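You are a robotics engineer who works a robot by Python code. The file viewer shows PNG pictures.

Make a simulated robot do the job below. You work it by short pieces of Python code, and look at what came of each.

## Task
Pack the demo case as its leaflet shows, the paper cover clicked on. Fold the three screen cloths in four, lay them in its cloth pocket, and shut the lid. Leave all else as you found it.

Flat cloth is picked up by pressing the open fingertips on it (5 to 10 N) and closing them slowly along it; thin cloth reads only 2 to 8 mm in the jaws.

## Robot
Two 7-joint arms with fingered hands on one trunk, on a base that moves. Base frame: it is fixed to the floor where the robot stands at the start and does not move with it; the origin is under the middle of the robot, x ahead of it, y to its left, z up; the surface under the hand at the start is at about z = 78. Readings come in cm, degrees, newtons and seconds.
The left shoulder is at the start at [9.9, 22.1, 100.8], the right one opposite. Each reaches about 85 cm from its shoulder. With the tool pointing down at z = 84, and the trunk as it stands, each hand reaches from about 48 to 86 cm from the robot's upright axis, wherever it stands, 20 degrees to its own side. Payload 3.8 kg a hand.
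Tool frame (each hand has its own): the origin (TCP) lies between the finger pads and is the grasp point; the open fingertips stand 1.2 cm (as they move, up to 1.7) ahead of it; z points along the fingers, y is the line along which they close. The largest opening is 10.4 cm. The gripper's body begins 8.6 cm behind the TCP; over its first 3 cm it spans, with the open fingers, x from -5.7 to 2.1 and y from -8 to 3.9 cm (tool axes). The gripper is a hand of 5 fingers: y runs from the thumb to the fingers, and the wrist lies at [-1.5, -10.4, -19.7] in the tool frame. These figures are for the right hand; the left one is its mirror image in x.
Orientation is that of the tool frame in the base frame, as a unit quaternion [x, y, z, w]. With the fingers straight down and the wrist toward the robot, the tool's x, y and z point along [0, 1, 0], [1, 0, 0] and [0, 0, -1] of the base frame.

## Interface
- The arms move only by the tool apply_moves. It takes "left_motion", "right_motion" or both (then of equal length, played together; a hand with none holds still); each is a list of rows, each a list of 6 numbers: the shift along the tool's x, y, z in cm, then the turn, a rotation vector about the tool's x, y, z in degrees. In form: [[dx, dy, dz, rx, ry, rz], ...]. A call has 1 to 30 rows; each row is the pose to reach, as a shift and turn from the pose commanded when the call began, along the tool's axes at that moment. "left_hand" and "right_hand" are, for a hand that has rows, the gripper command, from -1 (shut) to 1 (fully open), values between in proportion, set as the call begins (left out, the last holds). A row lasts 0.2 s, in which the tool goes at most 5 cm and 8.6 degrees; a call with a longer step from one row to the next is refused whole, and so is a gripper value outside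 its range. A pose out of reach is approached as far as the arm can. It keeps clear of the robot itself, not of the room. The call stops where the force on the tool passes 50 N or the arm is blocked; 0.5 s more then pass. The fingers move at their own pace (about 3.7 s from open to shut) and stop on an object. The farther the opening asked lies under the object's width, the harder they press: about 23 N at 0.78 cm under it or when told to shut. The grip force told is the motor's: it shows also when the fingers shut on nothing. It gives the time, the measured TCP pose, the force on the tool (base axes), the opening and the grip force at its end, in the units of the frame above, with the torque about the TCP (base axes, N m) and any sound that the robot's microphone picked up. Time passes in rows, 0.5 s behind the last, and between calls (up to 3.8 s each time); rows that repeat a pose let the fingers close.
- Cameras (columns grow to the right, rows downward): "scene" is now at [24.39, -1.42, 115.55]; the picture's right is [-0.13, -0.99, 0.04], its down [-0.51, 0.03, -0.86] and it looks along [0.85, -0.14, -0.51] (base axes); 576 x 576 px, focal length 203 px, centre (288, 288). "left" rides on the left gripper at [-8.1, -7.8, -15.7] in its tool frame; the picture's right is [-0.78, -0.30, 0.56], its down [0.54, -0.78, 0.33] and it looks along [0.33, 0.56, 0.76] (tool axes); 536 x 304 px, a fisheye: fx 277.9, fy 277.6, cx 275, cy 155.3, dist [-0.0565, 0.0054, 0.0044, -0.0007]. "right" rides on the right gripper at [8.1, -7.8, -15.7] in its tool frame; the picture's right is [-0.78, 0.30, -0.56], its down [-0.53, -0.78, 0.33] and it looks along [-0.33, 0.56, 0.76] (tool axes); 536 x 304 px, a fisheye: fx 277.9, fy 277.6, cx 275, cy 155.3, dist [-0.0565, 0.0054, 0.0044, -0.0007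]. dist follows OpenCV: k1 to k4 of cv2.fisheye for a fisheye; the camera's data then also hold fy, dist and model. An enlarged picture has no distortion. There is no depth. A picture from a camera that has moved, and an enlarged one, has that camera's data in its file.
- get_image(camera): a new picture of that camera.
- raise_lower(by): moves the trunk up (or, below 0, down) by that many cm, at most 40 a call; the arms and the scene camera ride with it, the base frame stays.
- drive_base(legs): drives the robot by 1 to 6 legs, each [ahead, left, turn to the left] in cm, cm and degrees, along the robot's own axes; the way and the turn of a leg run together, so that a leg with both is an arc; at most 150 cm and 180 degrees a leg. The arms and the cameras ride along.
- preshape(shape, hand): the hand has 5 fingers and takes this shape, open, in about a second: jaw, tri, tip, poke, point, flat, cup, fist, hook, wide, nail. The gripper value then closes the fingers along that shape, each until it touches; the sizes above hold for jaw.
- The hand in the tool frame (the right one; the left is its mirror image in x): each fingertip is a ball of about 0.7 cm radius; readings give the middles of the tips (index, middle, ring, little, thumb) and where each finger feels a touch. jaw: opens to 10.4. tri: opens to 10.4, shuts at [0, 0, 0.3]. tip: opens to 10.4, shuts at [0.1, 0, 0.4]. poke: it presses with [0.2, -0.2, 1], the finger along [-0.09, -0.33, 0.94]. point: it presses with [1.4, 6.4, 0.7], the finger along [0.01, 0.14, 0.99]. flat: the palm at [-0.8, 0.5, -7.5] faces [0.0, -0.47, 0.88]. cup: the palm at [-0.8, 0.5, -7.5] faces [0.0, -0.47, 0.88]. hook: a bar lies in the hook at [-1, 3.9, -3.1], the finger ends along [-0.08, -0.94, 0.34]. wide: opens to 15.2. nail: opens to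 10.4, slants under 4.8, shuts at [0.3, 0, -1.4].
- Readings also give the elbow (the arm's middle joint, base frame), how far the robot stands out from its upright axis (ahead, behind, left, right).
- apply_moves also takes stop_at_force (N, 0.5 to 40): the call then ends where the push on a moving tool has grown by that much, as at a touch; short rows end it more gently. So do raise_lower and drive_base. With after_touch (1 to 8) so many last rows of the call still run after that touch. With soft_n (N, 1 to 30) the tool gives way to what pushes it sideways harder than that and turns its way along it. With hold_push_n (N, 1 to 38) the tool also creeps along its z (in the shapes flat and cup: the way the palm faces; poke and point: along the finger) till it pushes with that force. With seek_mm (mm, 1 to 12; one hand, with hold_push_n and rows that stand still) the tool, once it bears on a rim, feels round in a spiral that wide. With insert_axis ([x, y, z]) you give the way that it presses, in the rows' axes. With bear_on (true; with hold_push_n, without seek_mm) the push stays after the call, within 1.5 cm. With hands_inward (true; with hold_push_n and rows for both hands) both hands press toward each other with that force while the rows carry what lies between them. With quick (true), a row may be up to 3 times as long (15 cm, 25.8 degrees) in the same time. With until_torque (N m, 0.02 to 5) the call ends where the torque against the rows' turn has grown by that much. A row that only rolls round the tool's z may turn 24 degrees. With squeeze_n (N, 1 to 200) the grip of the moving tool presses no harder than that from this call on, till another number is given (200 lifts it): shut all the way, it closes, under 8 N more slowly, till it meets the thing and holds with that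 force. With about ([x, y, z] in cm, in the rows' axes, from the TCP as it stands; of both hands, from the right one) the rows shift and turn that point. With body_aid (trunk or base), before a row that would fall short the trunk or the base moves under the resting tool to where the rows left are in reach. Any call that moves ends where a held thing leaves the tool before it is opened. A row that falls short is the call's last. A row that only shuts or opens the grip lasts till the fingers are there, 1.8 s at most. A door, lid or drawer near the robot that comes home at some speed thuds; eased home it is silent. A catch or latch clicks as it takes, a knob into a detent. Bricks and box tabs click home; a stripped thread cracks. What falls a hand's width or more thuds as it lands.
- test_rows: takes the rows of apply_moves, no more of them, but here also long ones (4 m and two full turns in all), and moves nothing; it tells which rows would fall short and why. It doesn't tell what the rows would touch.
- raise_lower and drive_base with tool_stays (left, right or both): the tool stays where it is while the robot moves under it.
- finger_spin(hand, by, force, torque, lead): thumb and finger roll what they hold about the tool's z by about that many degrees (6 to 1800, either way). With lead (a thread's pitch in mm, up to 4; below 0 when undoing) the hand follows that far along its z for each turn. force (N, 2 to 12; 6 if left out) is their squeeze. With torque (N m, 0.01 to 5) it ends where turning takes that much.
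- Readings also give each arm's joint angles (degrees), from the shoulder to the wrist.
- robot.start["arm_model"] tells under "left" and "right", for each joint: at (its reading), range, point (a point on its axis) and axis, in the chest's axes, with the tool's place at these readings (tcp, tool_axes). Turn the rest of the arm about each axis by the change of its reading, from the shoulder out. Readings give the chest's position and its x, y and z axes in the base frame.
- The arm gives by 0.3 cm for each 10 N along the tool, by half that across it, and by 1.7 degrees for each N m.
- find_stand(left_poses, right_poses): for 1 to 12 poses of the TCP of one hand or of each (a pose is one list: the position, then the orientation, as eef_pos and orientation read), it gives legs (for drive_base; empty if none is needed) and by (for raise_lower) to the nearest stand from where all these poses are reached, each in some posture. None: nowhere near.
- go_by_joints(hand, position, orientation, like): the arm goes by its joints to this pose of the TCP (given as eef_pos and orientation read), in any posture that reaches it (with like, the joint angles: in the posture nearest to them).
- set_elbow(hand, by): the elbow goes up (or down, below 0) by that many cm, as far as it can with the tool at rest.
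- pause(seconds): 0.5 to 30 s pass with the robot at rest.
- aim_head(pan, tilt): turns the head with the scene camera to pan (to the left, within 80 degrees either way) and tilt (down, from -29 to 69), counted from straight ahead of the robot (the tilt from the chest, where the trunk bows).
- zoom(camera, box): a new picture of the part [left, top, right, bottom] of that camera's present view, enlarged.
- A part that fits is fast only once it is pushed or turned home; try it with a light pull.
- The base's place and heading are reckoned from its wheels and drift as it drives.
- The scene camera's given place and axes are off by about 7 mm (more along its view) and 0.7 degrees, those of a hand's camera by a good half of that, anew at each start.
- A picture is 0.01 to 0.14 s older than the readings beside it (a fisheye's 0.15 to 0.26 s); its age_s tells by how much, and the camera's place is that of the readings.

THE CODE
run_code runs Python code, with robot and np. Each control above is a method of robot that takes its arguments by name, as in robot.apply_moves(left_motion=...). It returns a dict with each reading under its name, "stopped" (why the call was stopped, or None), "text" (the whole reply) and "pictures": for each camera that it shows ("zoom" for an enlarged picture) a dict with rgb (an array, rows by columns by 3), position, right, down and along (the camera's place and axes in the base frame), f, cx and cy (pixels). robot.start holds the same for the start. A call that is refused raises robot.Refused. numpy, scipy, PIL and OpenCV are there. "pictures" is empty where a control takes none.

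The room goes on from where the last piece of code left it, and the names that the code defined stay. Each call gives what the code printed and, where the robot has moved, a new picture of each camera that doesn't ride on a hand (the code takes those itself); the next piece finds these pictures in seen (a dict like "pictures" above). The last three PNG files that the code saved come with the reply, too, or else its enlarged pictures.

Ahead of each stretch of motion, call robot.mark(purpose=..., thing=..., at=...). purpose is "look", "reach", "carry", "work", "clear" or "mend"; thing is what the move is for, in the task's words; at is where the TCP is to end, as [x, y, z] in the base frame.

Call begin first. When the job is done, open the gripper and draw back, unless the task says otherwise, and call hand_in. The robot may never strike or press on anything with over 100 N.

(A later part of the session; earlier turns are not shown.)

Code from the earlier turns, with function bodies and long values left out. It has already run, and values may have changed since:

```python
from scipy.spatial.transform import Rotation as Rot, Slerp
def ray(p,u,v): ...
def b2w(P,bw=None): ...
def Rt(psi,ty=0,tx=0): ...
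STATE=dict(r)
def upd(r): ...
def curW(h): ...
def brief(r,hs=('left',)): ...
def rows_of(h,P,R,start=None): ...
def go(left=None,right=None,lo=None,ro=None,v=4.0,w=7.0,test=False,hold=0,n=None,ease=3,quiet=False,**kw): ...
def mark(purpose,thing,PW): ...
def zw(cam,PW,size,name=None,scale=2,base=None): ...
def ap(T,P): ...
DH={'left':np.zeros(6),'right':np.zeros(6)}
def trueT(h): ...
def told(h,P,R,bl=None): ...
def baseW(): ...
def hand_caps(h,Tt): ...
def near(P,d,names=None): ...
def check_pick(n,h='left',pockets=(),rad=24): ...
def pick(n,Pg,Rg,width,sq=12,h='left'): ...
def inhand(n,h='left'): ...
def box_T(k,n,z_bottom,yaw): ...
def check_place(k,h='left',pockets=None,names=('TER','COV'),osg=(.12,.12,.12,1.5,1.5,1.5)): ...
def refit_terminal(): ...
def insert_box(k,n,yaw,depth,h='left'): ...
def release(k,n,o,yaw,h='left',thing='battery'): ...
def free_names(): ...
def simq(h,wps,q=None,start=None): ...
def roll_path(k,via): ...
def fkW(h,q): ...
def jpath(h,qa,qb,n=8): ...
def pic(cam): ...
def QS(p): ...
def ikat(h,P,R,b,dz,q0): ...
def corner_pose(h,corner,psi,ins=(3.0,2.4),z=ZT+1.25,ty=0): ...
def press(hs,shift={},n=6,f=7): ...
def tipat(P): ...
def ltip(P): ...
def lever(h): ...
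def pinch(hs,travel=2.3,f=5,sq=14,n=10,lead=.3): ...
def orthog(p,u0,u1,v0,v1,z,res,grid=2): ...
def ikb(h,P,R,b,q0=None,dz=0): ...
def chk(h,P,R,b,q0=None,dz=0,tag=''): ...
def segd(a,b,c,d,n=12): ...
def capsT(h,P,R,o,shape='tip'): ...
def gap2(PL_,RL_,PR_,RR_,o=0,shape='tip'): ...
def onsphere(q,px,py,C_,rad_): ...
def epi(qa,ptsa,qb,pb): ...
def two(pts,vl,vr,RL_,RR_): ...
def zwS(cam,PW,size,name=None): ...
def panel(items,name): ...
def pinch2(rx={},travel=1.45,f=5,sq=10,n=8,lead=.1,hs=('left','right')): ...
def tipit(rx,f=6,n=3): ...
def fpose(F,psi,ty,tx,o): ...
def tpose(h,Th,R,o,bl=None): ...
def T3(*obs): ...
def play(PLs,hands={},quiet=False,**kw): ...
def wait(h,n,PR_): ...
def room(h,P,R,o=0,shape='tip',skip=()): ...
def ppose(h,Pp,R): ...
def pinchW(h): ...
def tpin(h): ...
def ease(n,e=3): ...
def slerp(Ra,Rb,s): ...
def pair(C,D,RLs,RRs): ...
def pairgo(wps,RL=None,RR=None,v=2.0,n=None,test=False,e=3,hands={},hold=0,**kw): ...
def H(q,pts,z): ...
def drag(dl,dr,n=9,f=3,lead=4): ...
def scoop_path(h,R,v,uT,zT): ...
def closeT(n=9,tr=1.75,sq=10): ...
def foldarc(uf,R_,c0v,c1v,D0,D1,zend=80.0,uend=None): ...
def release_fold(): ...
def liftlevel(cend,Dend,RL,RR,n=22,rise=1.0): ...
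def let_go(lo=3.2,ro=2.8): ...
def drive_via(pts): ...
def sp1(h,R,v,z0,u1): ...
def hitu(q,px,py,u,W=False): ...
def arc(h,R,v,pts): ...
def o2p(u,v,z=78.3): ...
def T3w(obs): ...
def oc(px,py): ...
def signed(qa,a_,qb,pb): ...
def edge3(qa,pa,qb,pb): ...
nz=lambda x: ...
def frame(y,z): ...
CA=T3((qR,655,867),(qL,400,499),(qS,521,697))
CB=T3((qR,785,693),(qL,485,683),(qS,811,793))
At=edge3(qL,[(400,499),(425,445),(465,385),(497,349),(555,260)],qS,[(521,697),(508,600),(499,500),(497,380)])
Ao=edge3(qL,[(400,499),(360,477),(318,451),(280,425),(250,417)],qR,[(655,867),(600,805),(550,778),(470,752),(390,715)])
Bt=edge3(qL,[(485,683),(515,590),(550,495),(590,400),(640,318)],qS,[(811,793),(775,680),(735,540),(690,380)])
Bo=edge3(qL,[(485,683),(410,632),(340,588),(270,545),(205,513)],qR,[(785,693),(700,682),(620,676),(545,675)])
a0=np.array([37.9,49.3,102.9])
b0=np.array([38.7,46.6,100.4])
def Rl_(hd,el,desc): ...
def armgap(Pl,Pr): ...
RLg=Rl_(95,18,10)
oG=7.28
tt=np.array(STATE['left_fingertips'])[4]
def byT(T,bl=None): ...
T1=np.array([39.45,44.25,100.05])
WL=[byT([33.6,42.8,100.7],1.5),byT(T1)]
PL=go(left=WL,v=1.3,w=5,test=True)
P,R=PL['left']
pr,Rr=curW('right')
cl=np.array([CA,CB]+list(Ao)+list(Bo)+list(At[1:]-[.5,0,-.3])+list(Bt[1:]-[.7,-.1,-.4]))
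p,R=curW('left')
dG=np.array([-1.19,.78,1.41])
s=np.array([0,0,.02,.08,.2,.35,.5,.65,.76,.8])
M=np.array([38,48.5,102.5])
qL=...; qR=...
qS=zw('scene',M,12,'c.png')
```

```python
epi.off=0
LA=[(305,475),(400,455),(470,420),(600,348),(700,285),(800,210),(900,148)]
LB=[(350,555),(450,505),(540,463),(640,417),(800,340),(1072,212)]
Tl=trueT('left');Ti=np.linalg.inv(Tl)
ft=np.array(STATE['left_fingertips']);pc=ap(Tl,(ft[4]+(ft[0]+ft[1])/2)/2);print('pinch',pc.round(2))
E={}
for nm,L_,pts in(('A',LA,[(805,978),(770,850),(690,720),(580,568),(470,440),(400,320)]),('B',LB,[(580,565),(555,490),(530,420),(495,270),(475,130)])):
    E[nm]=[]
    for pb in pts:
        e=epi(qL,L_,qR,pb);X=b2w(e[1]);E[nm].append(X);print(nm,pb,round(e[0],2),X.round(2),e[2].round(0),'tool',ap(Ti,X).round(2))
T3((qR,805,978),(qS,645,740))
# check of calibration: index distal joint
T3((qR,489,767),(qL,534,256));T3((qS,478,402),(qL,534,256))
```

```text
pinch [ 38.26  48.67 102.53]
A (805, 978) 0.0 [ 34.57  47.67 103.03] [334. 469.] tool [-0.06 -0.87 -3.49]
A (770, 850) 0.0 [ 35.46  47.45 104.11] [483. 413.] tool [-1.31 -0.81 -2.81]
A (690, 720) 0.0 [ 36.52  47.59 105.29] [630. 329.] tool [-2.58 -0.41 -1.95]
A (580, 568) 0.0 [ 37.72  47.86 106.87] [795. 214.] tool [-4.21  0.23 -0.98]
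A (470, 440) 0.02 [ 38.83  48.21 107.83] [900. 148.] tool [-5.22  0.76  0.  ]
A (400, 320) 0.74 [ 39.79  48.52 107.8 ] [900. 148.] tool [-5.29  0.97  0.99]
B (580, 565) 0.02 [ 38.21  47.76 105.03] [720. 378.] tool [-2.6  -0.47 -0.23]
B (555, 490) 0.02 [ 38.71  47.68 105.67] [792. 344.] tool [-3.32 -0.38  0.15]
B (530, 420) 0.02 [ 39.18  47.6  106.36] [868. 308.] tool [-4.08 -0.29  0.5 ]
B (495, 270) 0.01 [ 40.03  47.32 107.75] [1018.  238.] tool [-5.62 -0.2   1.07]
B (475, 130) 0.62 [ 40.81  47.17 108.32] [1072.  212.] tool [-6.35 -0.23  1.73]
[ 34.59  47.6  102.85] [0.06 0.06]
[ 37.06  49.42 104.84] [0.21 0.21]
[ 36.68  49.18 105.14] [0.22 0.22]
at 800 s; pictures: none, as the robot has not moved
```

```python
c0=(a0+b0)/2+[.15,.1,0]
for hd,el in((95,18),(105,38),(110,40),(110,45),(115,40),(100,45)):
    for desc in(5,15,25,32):
        RL=Rl_(hd,el,desc);PLc=c0-RL@[0,0,.5]
        ql,e_,Pl,ml=ikb('left',PLc,RL,baseW()[:2]);pr,Rr=curW('right');g=gap2(PLc,RL,pr,Rr,6,'tri')
        print(hd,el,desc,'z',RL[:,2].round(2),'gap',g[0],g[1],'L',ql.round(0),'%.1f %.0f'%(e_,ml),Pl[3].round(0),Pl[5].round(0))
```

```text
95 18 5 z [ 0.99  0.11 -0.08] gap 4.5 (7, 5) L [ 28.  -6. -45.  89. -85. -88. 145.] 0.0 17 [-3. 60. 91.] [19. 36. 99.]
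95 18 15 z [ 0.96  0.16 -0.23] gap 4.4 (7, 5) L [ 30.  -9. -43.  89. -81. -92. 135.] 0.0 14 [-2. 58. 92.] [ 20.  35. 102.]
95 18 25 z [ 0.9   0.2  -0.39] gap 2.6 (16, 0) L [ 33. -13. -41.  88. -77. -97. 126.] 0.0 10 [-1. 57. 93.] [ 20.  34. 105.]
95 18 32 z [ 0.84  0.23 -0.49] gap 1.8 (16, 0) L [  36.  -15.  -40.   86.  -74. -101.  120.] 0.0 8 [ 0. 55. 94.] [ 21.  34. 107.]
105 38 5 z [ 0.95  0.3  -0.05] gap 3.2 (7, 5) L [ 33.  -6. -48.  78. -95. -94. 134.] 0.0 17 [-1. 60. 92.] [21. 35. 95.]
105 38 15 z [ 0.91  0.38 -0.16] gap 3.2 (7, 5) L [ 35. -10. -46.  76. -92. -97. 128.] 0.0 13 [-0. 58. 93.] [22. 33. 97.]
105 38 25 z [ 0.85  0.45 -0.27] gap 2.9 (6, 4) L [  37.  -14.  -44.   73.  -90. -101.  122.] 0.0 9 [ 1. 56. 94.] [ 23.  32. 100.]
105 38 32 z [ 0.8   0.49 -0.35] gap 2.6 (6, 4) L [  40.  -17.  -43.   70.  -88. -105.  118.] 0.0 6 [ 2. 54. 96.] [ 24.  31. 101.]
110 40 5 z [ 0.92  0.38 -0.05] gap 3.1 (7, 5) L [ 35.  -9. -48.  72. -97. -98. 133.] 0.0 14 [ 0. 58. 93.] [22. 34. 95.]
110 40 15 z [ 0.88  0.46 -0.15] gap 3.0 (7, 5) L [  37.  -13.  -46.   70.  -94. -101.  128.] 0.0 10 [ 1. 56. 94.] [23. 32. 97.]
110 40 25 z [ 0.81  0.53 -0.26] gap 2.8 (6, 4) L [  40.  -17.  -44.   66.  -92. -105.  123.] 0.0 6 [ 2. 55. 96.] [24. 31. 99.]
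110 40 32 z [ 0.75  0.57 -0.33] gap 2.5 (6, 4) L [  43.  -20.  -42.   62.  -90. -109.  120.] 0.0 3 [ 2. 53. 97.] [ 25.  30. 101.]
110 45 5 z [ 0.92  0.38 -0.04] gap 2.8 (7, 5) L [ 35.  -7. -49.  73. -98. -96. 130.] 0.0 16 [ 0. 59. 93.] [22. 34. 94.]
110 45 15 z [ 0.88  0.46 -0.13] gap 2.7 (7, 5) L [  37.  -11.  -47.   70.  -96. -100.  125.] 0.0 12 [ 1. 57. 94.] [23. 33. 96.]
110 45 25 z [ 0.82  0.53 -0.22] gap 2.6 (7, 5) L [  39.  -15.  -45.   66.  -94. -104.  120.] 0.0 8 [ 1. 55. 95.] [24. 31. 98.]
110 45 32 z [ 0.76  0.58 -0.29] gap 2.4 (6, 4) L [  42.  -18.  -44.   62.  -92. -107.  117.] 0.0 5 [ 2. 54. 96.] [25. 30. 99.]
115 40 5 z [ 0.89  0.46 -0.05] gap 3.1 (7, 5) L [  38.  -13.  -47.   65.  -97. -102.  134.] 0.0 10 [ 1. 56. 94.] [23. 32. 95.]
115 40 15 z [ 0.83  0.53 -0.15] gap 3.0 (7, 5) L [  41.  -16.  -45.   62.  -95. -106.  129.] 0.0 7 [ 2. 55. 96.] [24. 31. 97.]
115 40 25 z [ 0.76  0.59 -0.26] gap 2.8 (6, 4) L [  44.  -20.  -42.   58.  -92. -110.  125.] 0.0 3 [ 3. 53. 97.] [26. 29. 99.]
115 40 32 z [ 0.7   0.63 -0.33] gap 2.4 (6, 4) L [  48.  -22.  -41.   53.  -88. -114.  122.] 0.3 1 [ 4. 52. 99.] [ 27.  29. 100.]
100 45 5 z [ 0.98  0.22 -0.04] gap 2.8 (7, 5) L [ 31.  -1. -50.  84. -95. -87. 131.] 0.0 22 [-2. 62. 91.] [20. 37. 94.]
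100 45 15 z [ 0.94  0.3  -0.13] gap 2.7 (7, 5) L [ 32.  -5. -48.  82. -93. -91. 124.] 0.0 18 [-1. 60. 92.] [20. 36. 96.]
100 45 25 z [ 0.9   0.38 -0.22] gap 2.6 (7, 5) L [ 34.  -9. -47.  79. -92. -95. 118.] 0.0 14 [-0. 58. 93.] [21. 34. 98.]
100 45 32 z [ 0.85  0.44 -0.29] gap 2.4 (6, 4) L [ 36. -12. -46.  76. -91. -98. 115.] 0.0 11 [ 0. 57. 94.] [22. 33. 99.]
at 800 s; pictures: none, as the robot has not moved
```

```python
RLg=Rl_(109,42,10);oG=6.0
Th=np.array([39.3,45.65,99.45]);Pc=Th-RLg@np.array([.05,-(oG/2+.72),.3])
print(Pc.round(2),(Pc+RLg@[0,oG/2+.65,.4]).round(2))
WL=[told('left',Pc,RLg)]
PL=go(left=WL,v=1.0,w=3.5,n=10,test=True)
pr,Rr=curW('right');print([float(gap2(p,R_,pr,Rr,6,'tri')[0]) for p,R_ in zip(*PL['left'])])
mark('mend','grey screen cloth',WL[-1][0])
r=go(left=WL,lo=oG,v=1.0,w=3.5,n=10,hold=3,squeeze_n=200)
print(STATE['right_opening'] if 'right_opening' in STATE else [k for k in STATE if 'right' in k])
print(ap(trueT('left'),np.array(STATE['left_fingertips'])).round(2).tolist())
M=np.array([38,47.8,101.8])
for k in range(2): qR=zwS('right',M,7,'a.png');qL=zwS('left',M,7,'b.png')
qS=zw('scene',M,12,'c.png')
```

```text
[ 38.14  48.11 102.  ] [ 37.62  50.84 104.41]
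10 rows: every row is in reach
left 
[4.6, 4.4, 4.2, 4.0, 3.8, 3.6, 3.4, 3.2, 3.1, 3.0]
t 802.4 stopped: None [('left_mean force', [-0.78, 0.26, 0.15]), ('right_mean force', [-0.06, 0.13, -0.35])]
  left W [ 38.03  48.07 101.76] F [-0.8, 0.3, 0.1] T [0.0, 0.04, -0.1] open 6.0 grip 0.1 elbow [ 4.32 61.16 95.6 ] q [45.9, -2.2, -62.3, 72.7, -78.6, -109.5, 129.3]
0.0
[[37.87, 50.35, 105.18], [37.24, 51.45, 103.87], [32.4, 46.77, 100.27], [31.52, 47.06, 99.47], [39.37, 45.6, 99.48]]
at 803 s; pictures: scene, a.png, b.png, c.png
```

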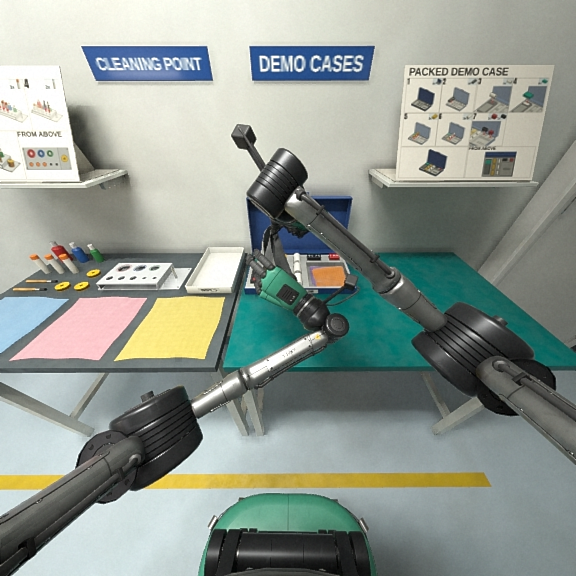

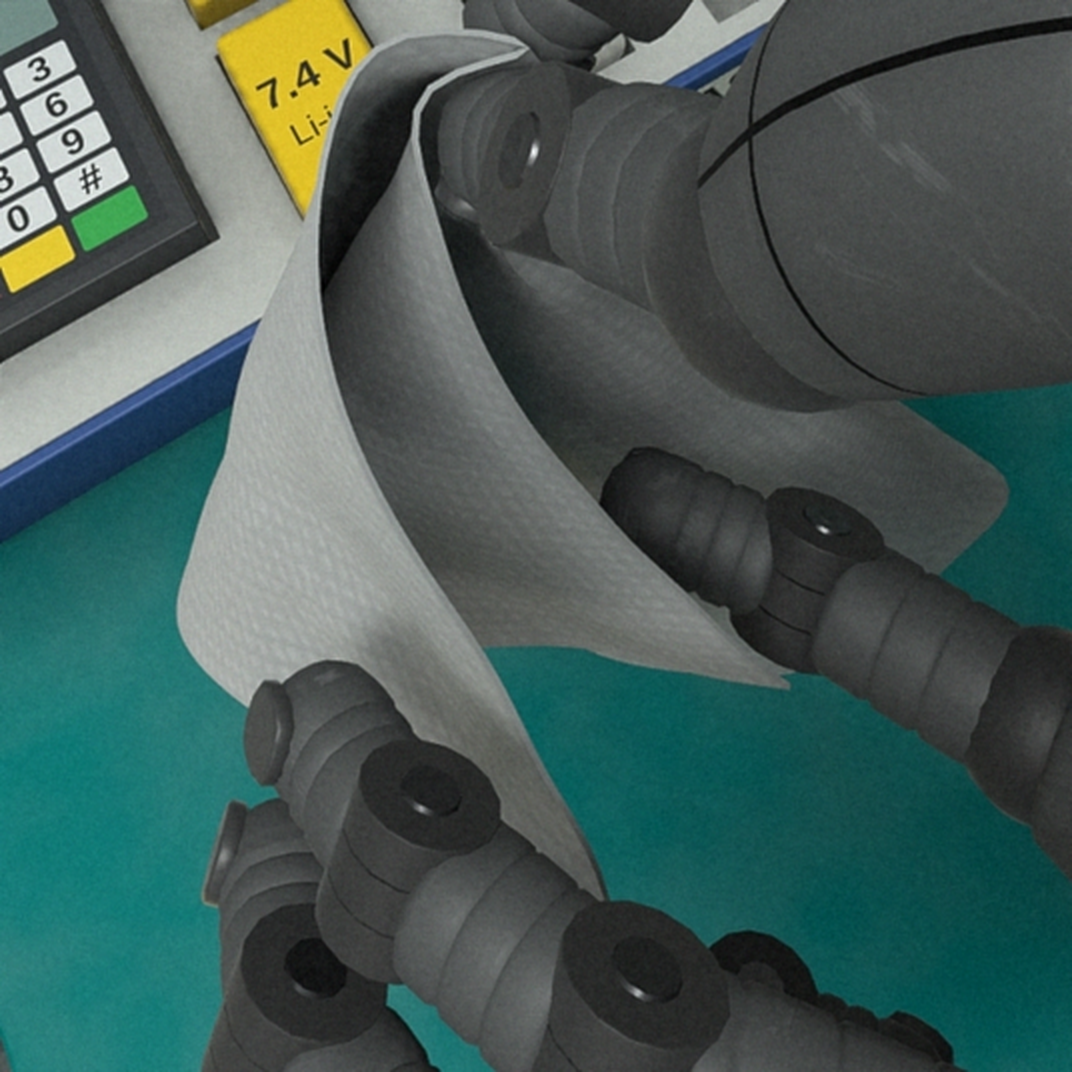

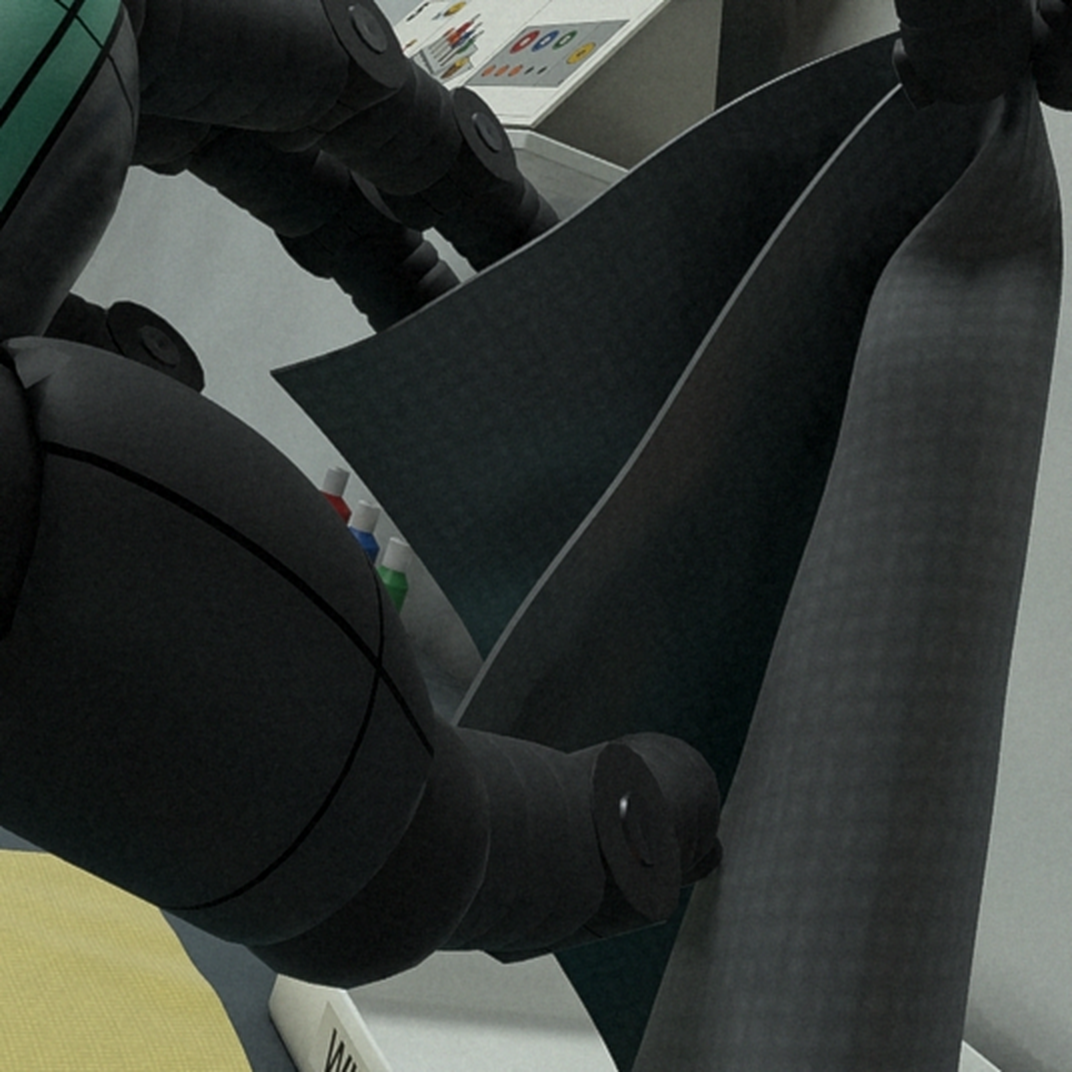

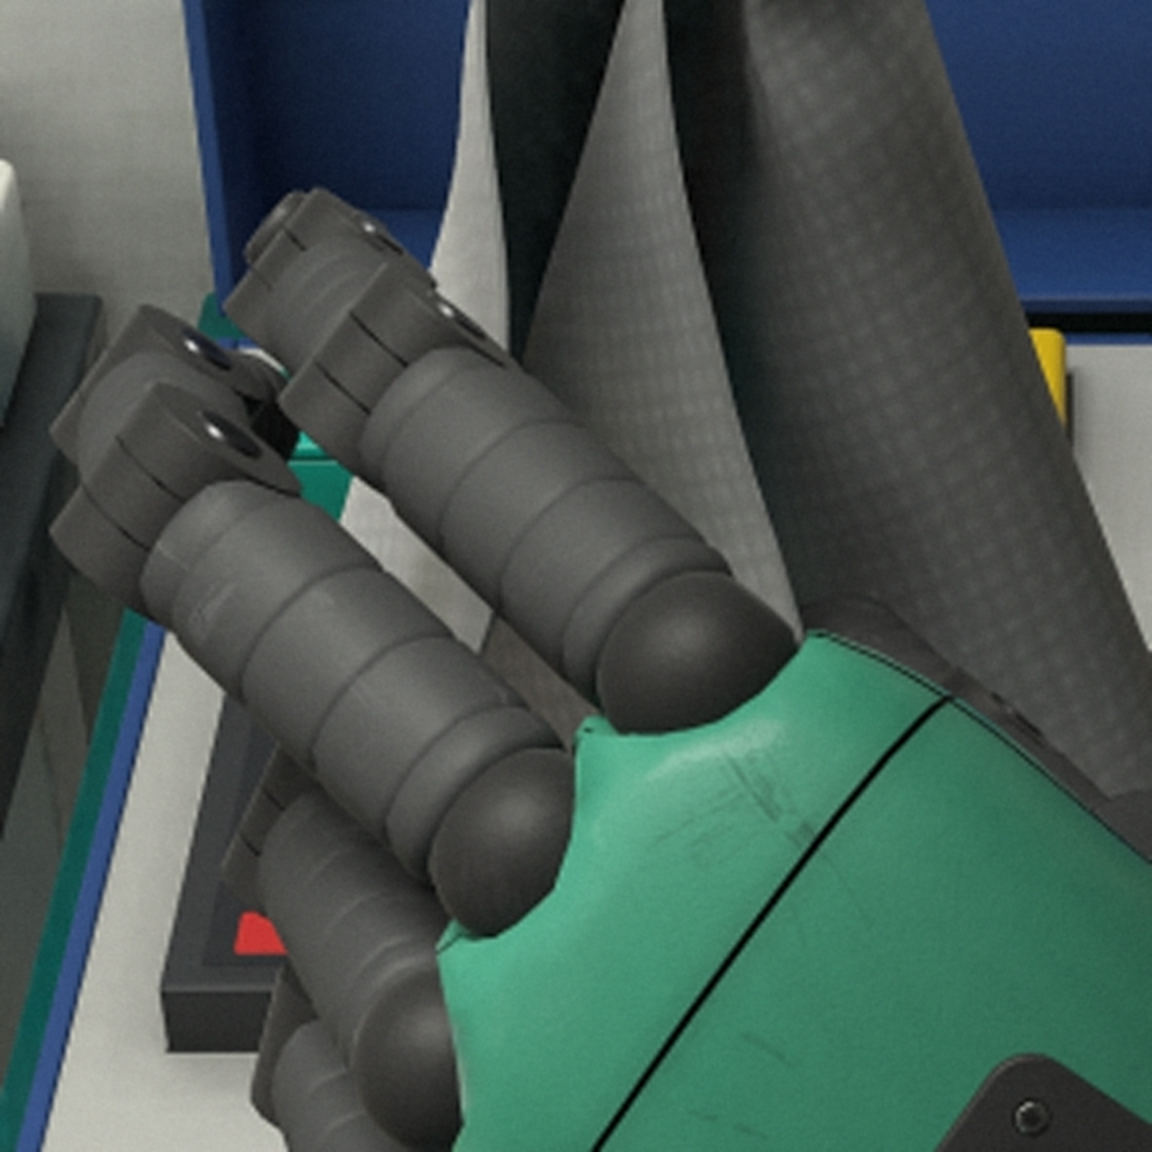

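```python
print([ (k,STATE[k]) for k in STATE if 'grip' in k])
epi.off=0
LA=[(272,373),(380,335),(480,272),(560,222),(640,165),(720,110),(820,60)]
LB=[(400,830),(455,722),(520,605),(600,500),(680,385),(770,245),(850,140)]
Tl=trueT('left');Ti=np.linalg.inv(Tl)
E={}
for nm,L_,pts in(('A',LA,[(603,895),(560,805),(500,690),(440,590),(370,470),(330,360)]),('B',LB,[(790,687),(720,615),(640,545),(560,465),(490,360)])):
    E[nm]=[]
    for pb in pts:
        e=epi(qL,L_,qR,pb);X=b2w(e[1]);E[nm].append(X);print(nm,pb,round(e[0],2),X.round(2),e[2].round(0),'tool',ap(Ti,X).round(2))
    E[nm]=np.array(E[nm])
# calibration check on the left hand's own joints
for a_,b_ in(((431,790),(485,130)),((826,520),(630,815)),((646,968),(366,28))):
    X=T3((qR,*a_),(qL,*b_));print('  tool',ap(Ti,X).round(2))
print(np.array(STATE['left_fingertips']).round(2).tolist())
e=epi(qL,[(272,373),(330,445),(400,535),(480,655)],qR,(250,705));print('A open',e[0],b2w(e[1]).round(2),e[2])
```

```text
[]
A (603, 895) 0.01 [ 35.6   48.33 103.39] [390. 329.] tool [ 0.01  1.66 -2.34]
A (560, 805) 0.01 [ 36.39  48.32 104.29] [470. 278.] tool [-0.94  2.05 -1.71]
A (500, 690) 0.0 [ 37.4   48.34 105.4 ] [564. 219.] tool [-2.09  2.56 -0.9 ]
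A (440, 590) 0.01 [ 38.27  48.43 106.42] [640. 165.] tool [-3.09  3.09 -0.18]
A (370, 470) 0.0 [ 39.27  48.51 107.59] [725. 108.] tool [-4.26  3.68  0.65]
A (330, 360) 0.03 [ 40.1   48.39 108.41] [795.  72.] tool [-5.21  3.94  1.28]
B (790, 687) 0.0 [ 36.57  45.17 100.56] [491. 658.] tool [-0.07 -2.69 -2.48]
B (720, 615) 0.01 [ 37.42  45.65 102.13] [584. 521.] tool [-1.24 -1.52 -1.66]
B (640, 545) 0.02 [ 38.28  46.19 103.49] [660. 414.] tool [-2.23 -0.45 -0.8 ]
B (560, 465) 0.01 [ 39.09  46.66 104.96] [730. 308.] tool [-3.32  0.67 -0.01]
B (490, 360) 0.02 [ 39.89  46.92 106.71] [810. 192.] tool [-4.74  1.82  0.64]
[ 36.64  49.41 106.25] [0.2 0.2]
  tool [-1.84  4.07 -1.24]
[37.93 43.59 99.76] [0.18 0.18]
  tool [-0.87 -4.67 -1.81]
[ 34.33  48.43 106.74] [0.22 0.22]
  tool [-1.97  4.27 -3.77]
[[-0.92, 3.71, 0.37], [0.9, 3.77, 0.38], [2.5, -0.73, -5.57], [3.56, -0.85, -6.17], [0.02, -3.8, 0.34]]
A open 0.4368719804364283 [40.17 51.22 99.04] [480. 655.]
at 803 s; pictures: none, as the robot has not moved
```

```python
offs=[signed(qL,b_,qR,a_) for a_,b_ in(((431,790),(485,130)),((826,520),(630,815)),((646,968),(366,28)))];print(offs)
epi.off=np.mean(offs)
for nm,L_,pts,nW in(('A',LA,[(603,895),(560,805),(500,690),(440,590),(370,470)],[-.17,.98,.1]),('B',LB,[(790,687),(720,615),(640,545),(560,465)],[-.62,.76,.16])):
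    X=np.array([b2w(epi(qL,L_,qR,pb)[1]) for pb in pts]);Xt=ap(Ti,X);print(nm,X.round(2).tolist(),Xt.round(2).tolist())
    d1=nz(Xt[3]-Xt[0]);n=Tl[:3,:3].T@nz(nW);n=nz(n-d1*(n@d1));d2=np.cross(n,d1);q0=Xt[1]
    for x,z in((0,.45),(0,0),(-.4,.45)):
        y=q0[1]-(n[0]*(x-q0[0])+n[2]*(z-q0[2]))/n[1];pt=np.array([x,y,z]);print('   line',x,z,'y %.2f inset top %.2f along from first %.2f'%(y,(pt-q0)@d2,(pt-Xt[0])@d1))
    if nm=='A':
        o_=b2w(qL['position']);d=b2w(qL['position']+ray(qL,272/2,373/2))-o_;o_t=ap(Ti,o_);dt=Ti[:3,:3]@d
        c=o_t+dt*((q0-o_t)@n)/(dt@n);print('   corner',c.round(2),'before first by %.2f'%((Xt[0]-c)@d1))
print({k:v for k,v in STATE.items() if k.startswith('right') and 'finger' not in k})
```

```text
[np.float64(-0.3966667184100533), np.float64(-0.36018555500753713), np.float64(-0.4470866953061244)]
A [[35.45, 48.4, 103.09], [36.26, 48.39, 103.87], [37.29, 48.43, 105.01], [38.19, 48.52, 106.06], [39.21, 48.61, 107.29]] [[0.32, 1.54, -2.42], [-0.53, 1.86, -1.76], [-1.72, 2.39, -0.92], [-2.74, 2.93, -0.17], [-3.95, 3.56, 0.66]]
   line 0 0.45 y 0.82 inset top 2.46 along from first 1.58
   line 0 0 y 0.95 inset top 2.03 along from first 1.38
   line -0.4 0.45 y 1.09 inset top 2.18 along from first 1.98
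   corner [ 1.05  1.29 -3.44] before first by 1.21
B [[36.54, 45.12, 99.5], [37.37, 45.66, 101.42], [38.27, 46.22, 102.75], [39.12, 46.71, 104.32]] [[0.69, -3.43, -2.42], [-0.69, -1.97, -1.64], [-1.67, -0.91, -0.73], [-2.83, 0.27, 0.09]]
   line 0 0.45 y -1.69 inset top 2.11 along from first 2.83
   line 0 0 y -1.86 inset top 1.74 along from first 2.52
   line -0.4 0.45 y -1.38 inset top 1.88 along from first 3.28
{'right_eef_pos': [26.68, 54.58, 109.11], 'right_orientation': [0.821, 0.461, 0.304, -0.147], 'right_force': [-0.1, 0.2, -0.4], 'right_ft_torque': [0.02, -0.06, 0.02], 'right_opening': 0.0, 'right_shape': 'tip', 'right_joint angles': [70.3, 8.1, -51.1, 95.7, 8.7, -101.5, 108.3], 'right_elbow': [5.29, 21.1, 105.9], "right joints allow a turn about the tool's z of": [30.0, -100.0], 'right_mean force': [-0.06, 0.13, -0.35], 'right_touch': [None, None, None, None, [-0.2, -1.15, 1.15]], 'right_still pressing with': 4}
at 803 s; pictures: none, as the robot has not moved
```

```python
rows=[[0,-min(.6,.2*k),-min(.2,.1*k),0,0,0] for k in range(1,13)]
mark('reach','grey screen cloth',curW('left')[0]+RLg@[0,-.6,-.2])
r=upd(robot.apply_moves(left_motion=rows,left_hand=-1,squeeze_n=12));brief(r,('left','right'))
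print(np.array(STATE['left_fingertips']).round(2).tolist(),pinchW('left'),pinchW('right'))
M=pinchW('left')
for k in range(2): qR=zwS('right',M,6,'a.png');qL=zwS('left',M,6,'b.png')
qS=zw('scene',M,12,'c.png')
```

```text
t 805.6 stopped: None [('left_mean force', [-0.75, 0.23, 0.29]), ('right_mean force', [-0.02, 0.02, -0.54])]
  left W [ 38.01  47.59 101.35] F [-0.8, 0.3, 0.4] T [-0.02, 0.05, -0.1] open 0.0 grip 11.8 elbow [ 5.16 61.23 96.4 ] q [48.6, -1.9, -66.3, 71.1, -74.3, -112.3, 130.8]
  right W [ 41.26  44.76 109.1 ] F [0.0, 0.0, -0.7] T [0.02, -0.06, 0.03] open 0.0 grip 10.1 elbow [ 11.25  18.74 105.9 ] q [70.3, 8.1, -51.1, 95.7, 8.7, -101.5, 108.3]
[[-0.88, 0.41, 0.51], [0.82, 0.29, 0.47], [2.42, -0.7, -5.54], [3.78, -0.8, -6.38], [-0.04, -0.78, 0.54]] [ 38.61  47.87 101.67] [ 41.48  45.05 109.05]
at 806 s; pictures: scene, a.png, b.png, c.png
```

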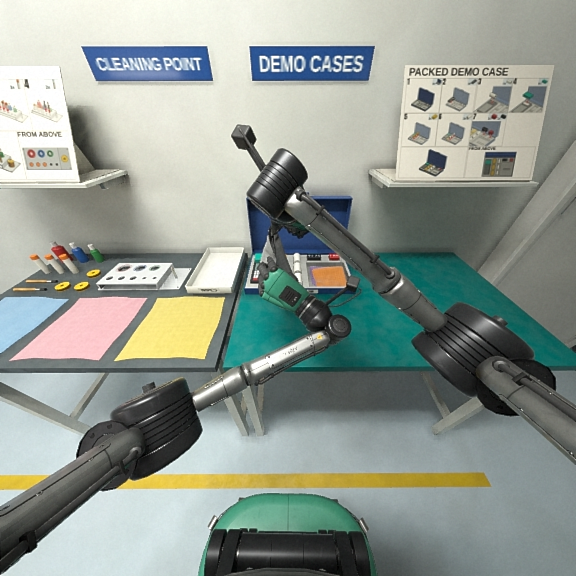

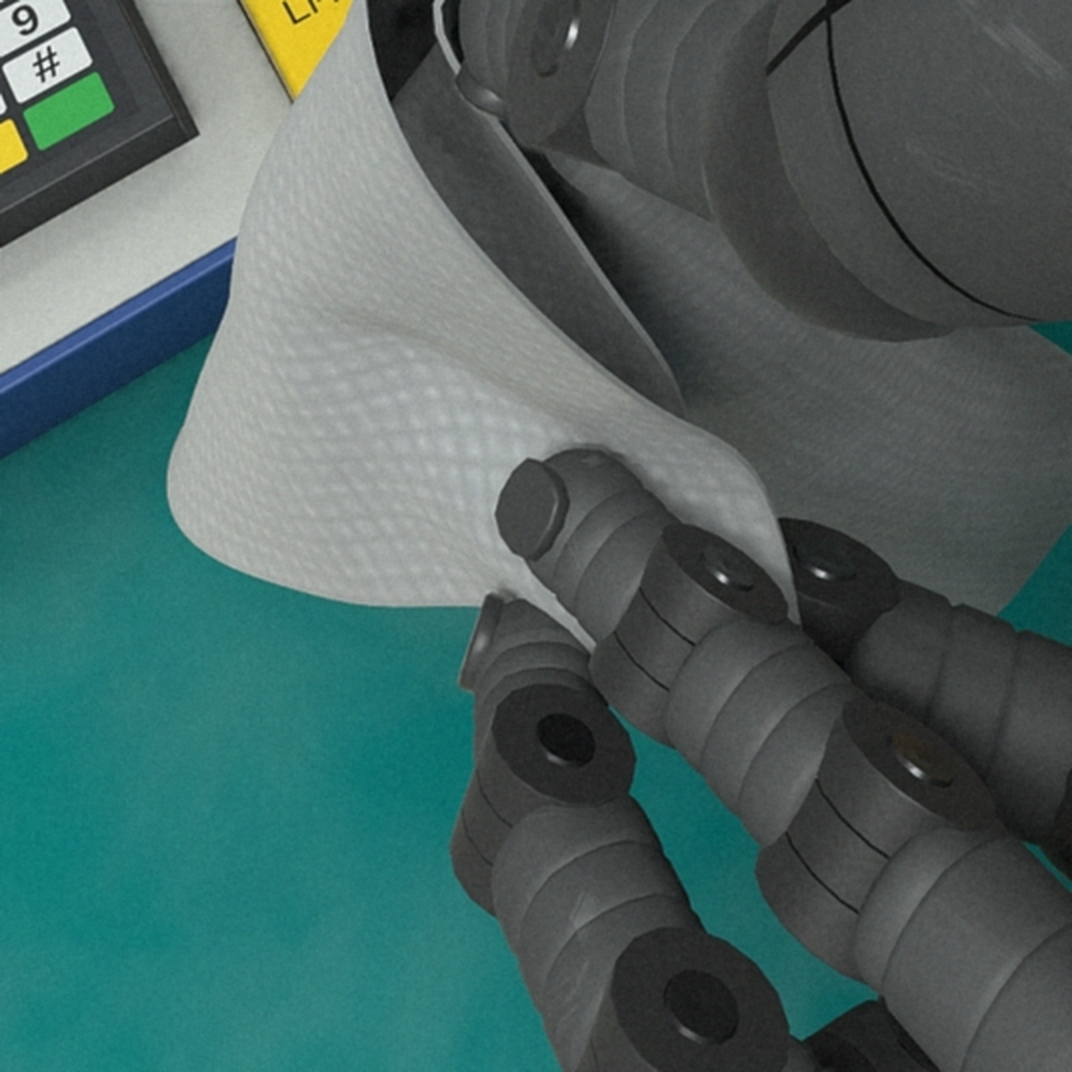

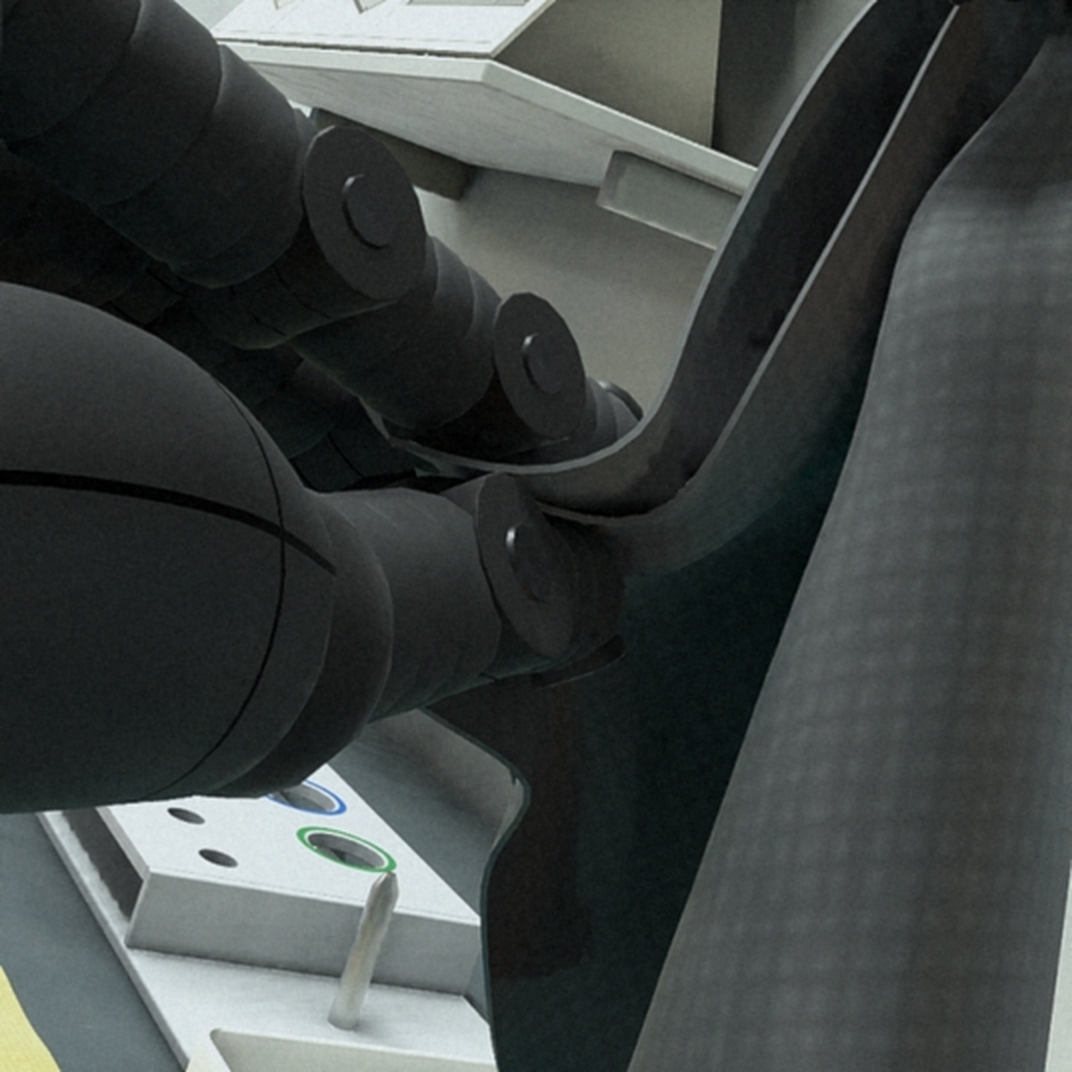

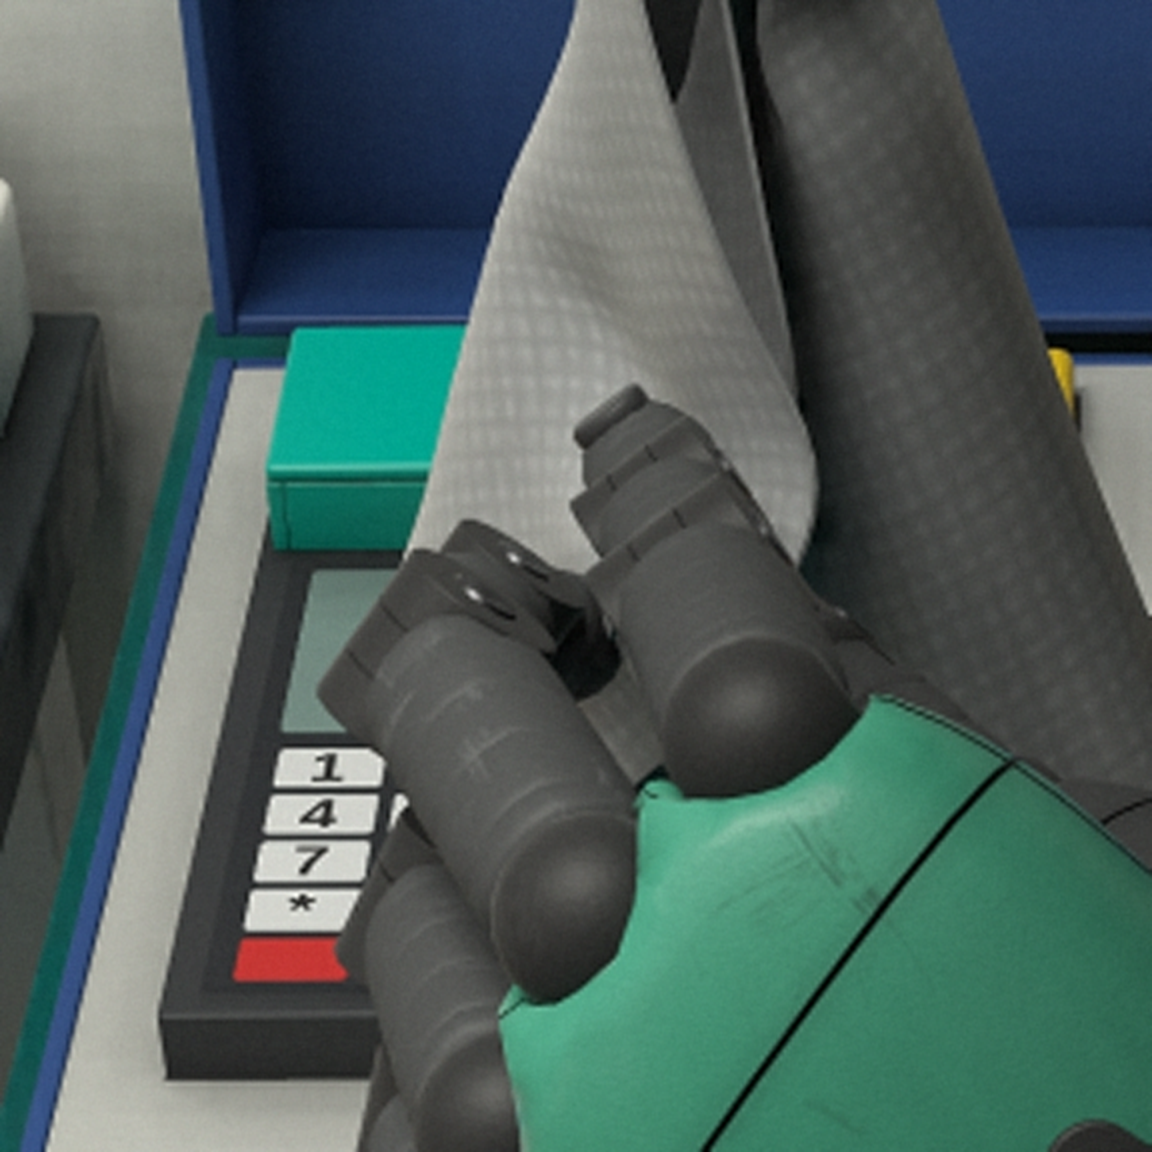

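```python
def sl1(A,B,s): return slerp(A,B,np.array([s]))[0]
def bez(A,B,C,s): return np.array([sl1(sl1(A,B,t),sl1(B,C,t),t) for t in s])
a,b=pinchW('left'),pinchW('right');D0=a-b
RLf=Rt(-8,-28,3);RRf=Rt(10,48,5)
N=26;s=ease(N,3)
Dk=np.array([-3.2,7.2,-6.3]);D1=np.array([0,8.4,.2])
D=((1-s)**2)[:,None]*D0+(2*s*(1-s))[:,None]*Dk+(s**2)[:,None]*D1
D=D/np.linalg.norm(D,axis=1)[:,None]*8.35
G1=np.array([33.1,41.8,105.0]);Gs=b+(G1-b)*np.stack([s**1.6,s,s**2.5],1)
RLs_=bez(curW('left')[1],Rl_(30,5,22),RLf,s);RRs_=bez(curW('right')[1],Rt(5,48,4),RRf,s)
PP=pair(Gs+D/2,D,RLs_,RRs_)
print([float(gap2(PP['left'][0][i],PP['left'][1][i],PP['right'][0][i],PP['right'][1][i],0,'tri')[0]) for i in range(N)])
print([round(float(np.degrees(np.linalg.norm(Rot.from_matrix(RLs_[i].T@RLs_[i+1]).as_rotvec()))),1) for i in range(N-1)])
ql=qr=None;o_=[]
for i in range(N):
    ql,el,Pl,ml=ikb('left',PP['left'][0][i],PP['left'][1][i],baseW()[:2],ql);qr,er,Pr,mr=ikb('right',PP['right'][0][i],PP['right'][1][i],baseW()[:2],qr);o_.append((round(armgap(Pl,Pr)),round(ml),round(mr)))
print(o_)
print(robot.test_rows(**{h+'_motion':rows_of(h,*PP[h]) for h in PP})['text'].split('fingertips at')[0])
```

```text
[5.4, 5.4, 5.4, 5.4, 4.8, 4.1, 4.0, 4.7, 5.6, 5.6, 5.7, 5.7, 5.8, 5.8, 5.8, 5.9, 5.9, 5.8, 5.7, 5.6, 5.6, 5.5, 5.4, 5.3, 5.2, 5.2]
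[4.4, 6.5, 6.3, 6.0, 5.8, 5.6, 5.4, 5.2, 5.1, 4.9, 4.7, 4.6, 4.5, 4.4, 4.3, 4.2, 4.1, 4.1, 4.1, 4.1, 4.1, 4.1, 4.2, 2.8, 1.4]
[(21, 14, 17), (21, 16, 21), (21, 19, 25), (21, 22, 29), (21, 24, 32), (22, 26, 36), (22, 28, 39), (23, 27, 40), (24, 23, 39), (26, 21, 39), (27, 19, 39), (29, 17, 39), (30, 16, 38), (31, 16, 38), (33, 16, 38), (34, 16, 38), (35, 17, 38), (36, 18, 37), (37, 20, 37), (37, 21, 36), (38, 23, 36), (38, 24, 35), (38, 26, 34), (38, 28, 33), (38, 29, 33), (38, 29, 32)]
every row is in reach
left
at 806 s; pictures: scene
```

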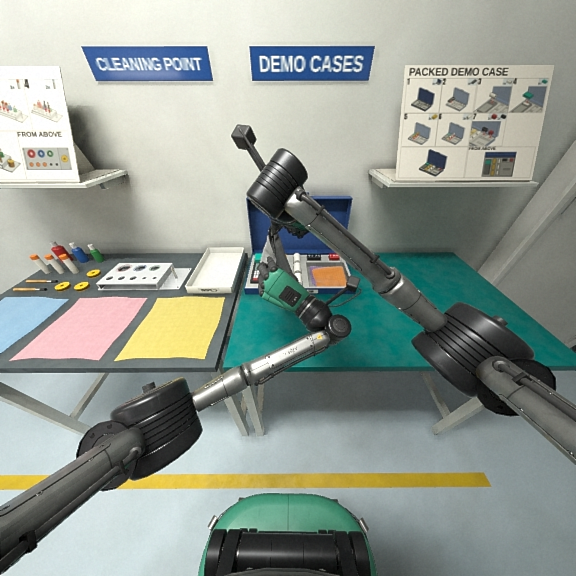

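```python
mark('carry','grey screen cloth',PP['right'][0][-1])
r=play(PP)
print(pinchW('left'),pinchW('right'))
M=(pinchW('left')+pinchW('right'))/2
for k in range(2): qR=zwS('right',M+[0,0,-6],14,'a.png');qL=zwS('left',M+[0,0,-6],14,'b.png')
qS=zw('scene',M+[0,0,-10],24,'c.png')
```

```text
t 812.1 stopped: None []
  left W [ 32.95  50.45 105.37] F [-0.1, -0.2, -0.1] T [0.02, -0.01, 0.05] open 0.0 grip 11.7 elbow [  4.11  85.1  107.39] q [63.5, 47.5, -43.7, 114.6, 62.9, -71.7, 56.8]
  right W [ 33.22  41.47 104.97] F [0.2, 0.0, 0.0] T [0.02, 0.0, 0.03] open 0.0 grip 10.0 elbow [  2.69   4.59 101.29] q [50.4, 36.9, -35.8, 112.0, 61.2, -60.1, 58.5]
[ 33.09  50.19 105.21] [ 33.16  41.78 104.96]
at 817 s; pictures: scene, a.png, b.png, c.png
```

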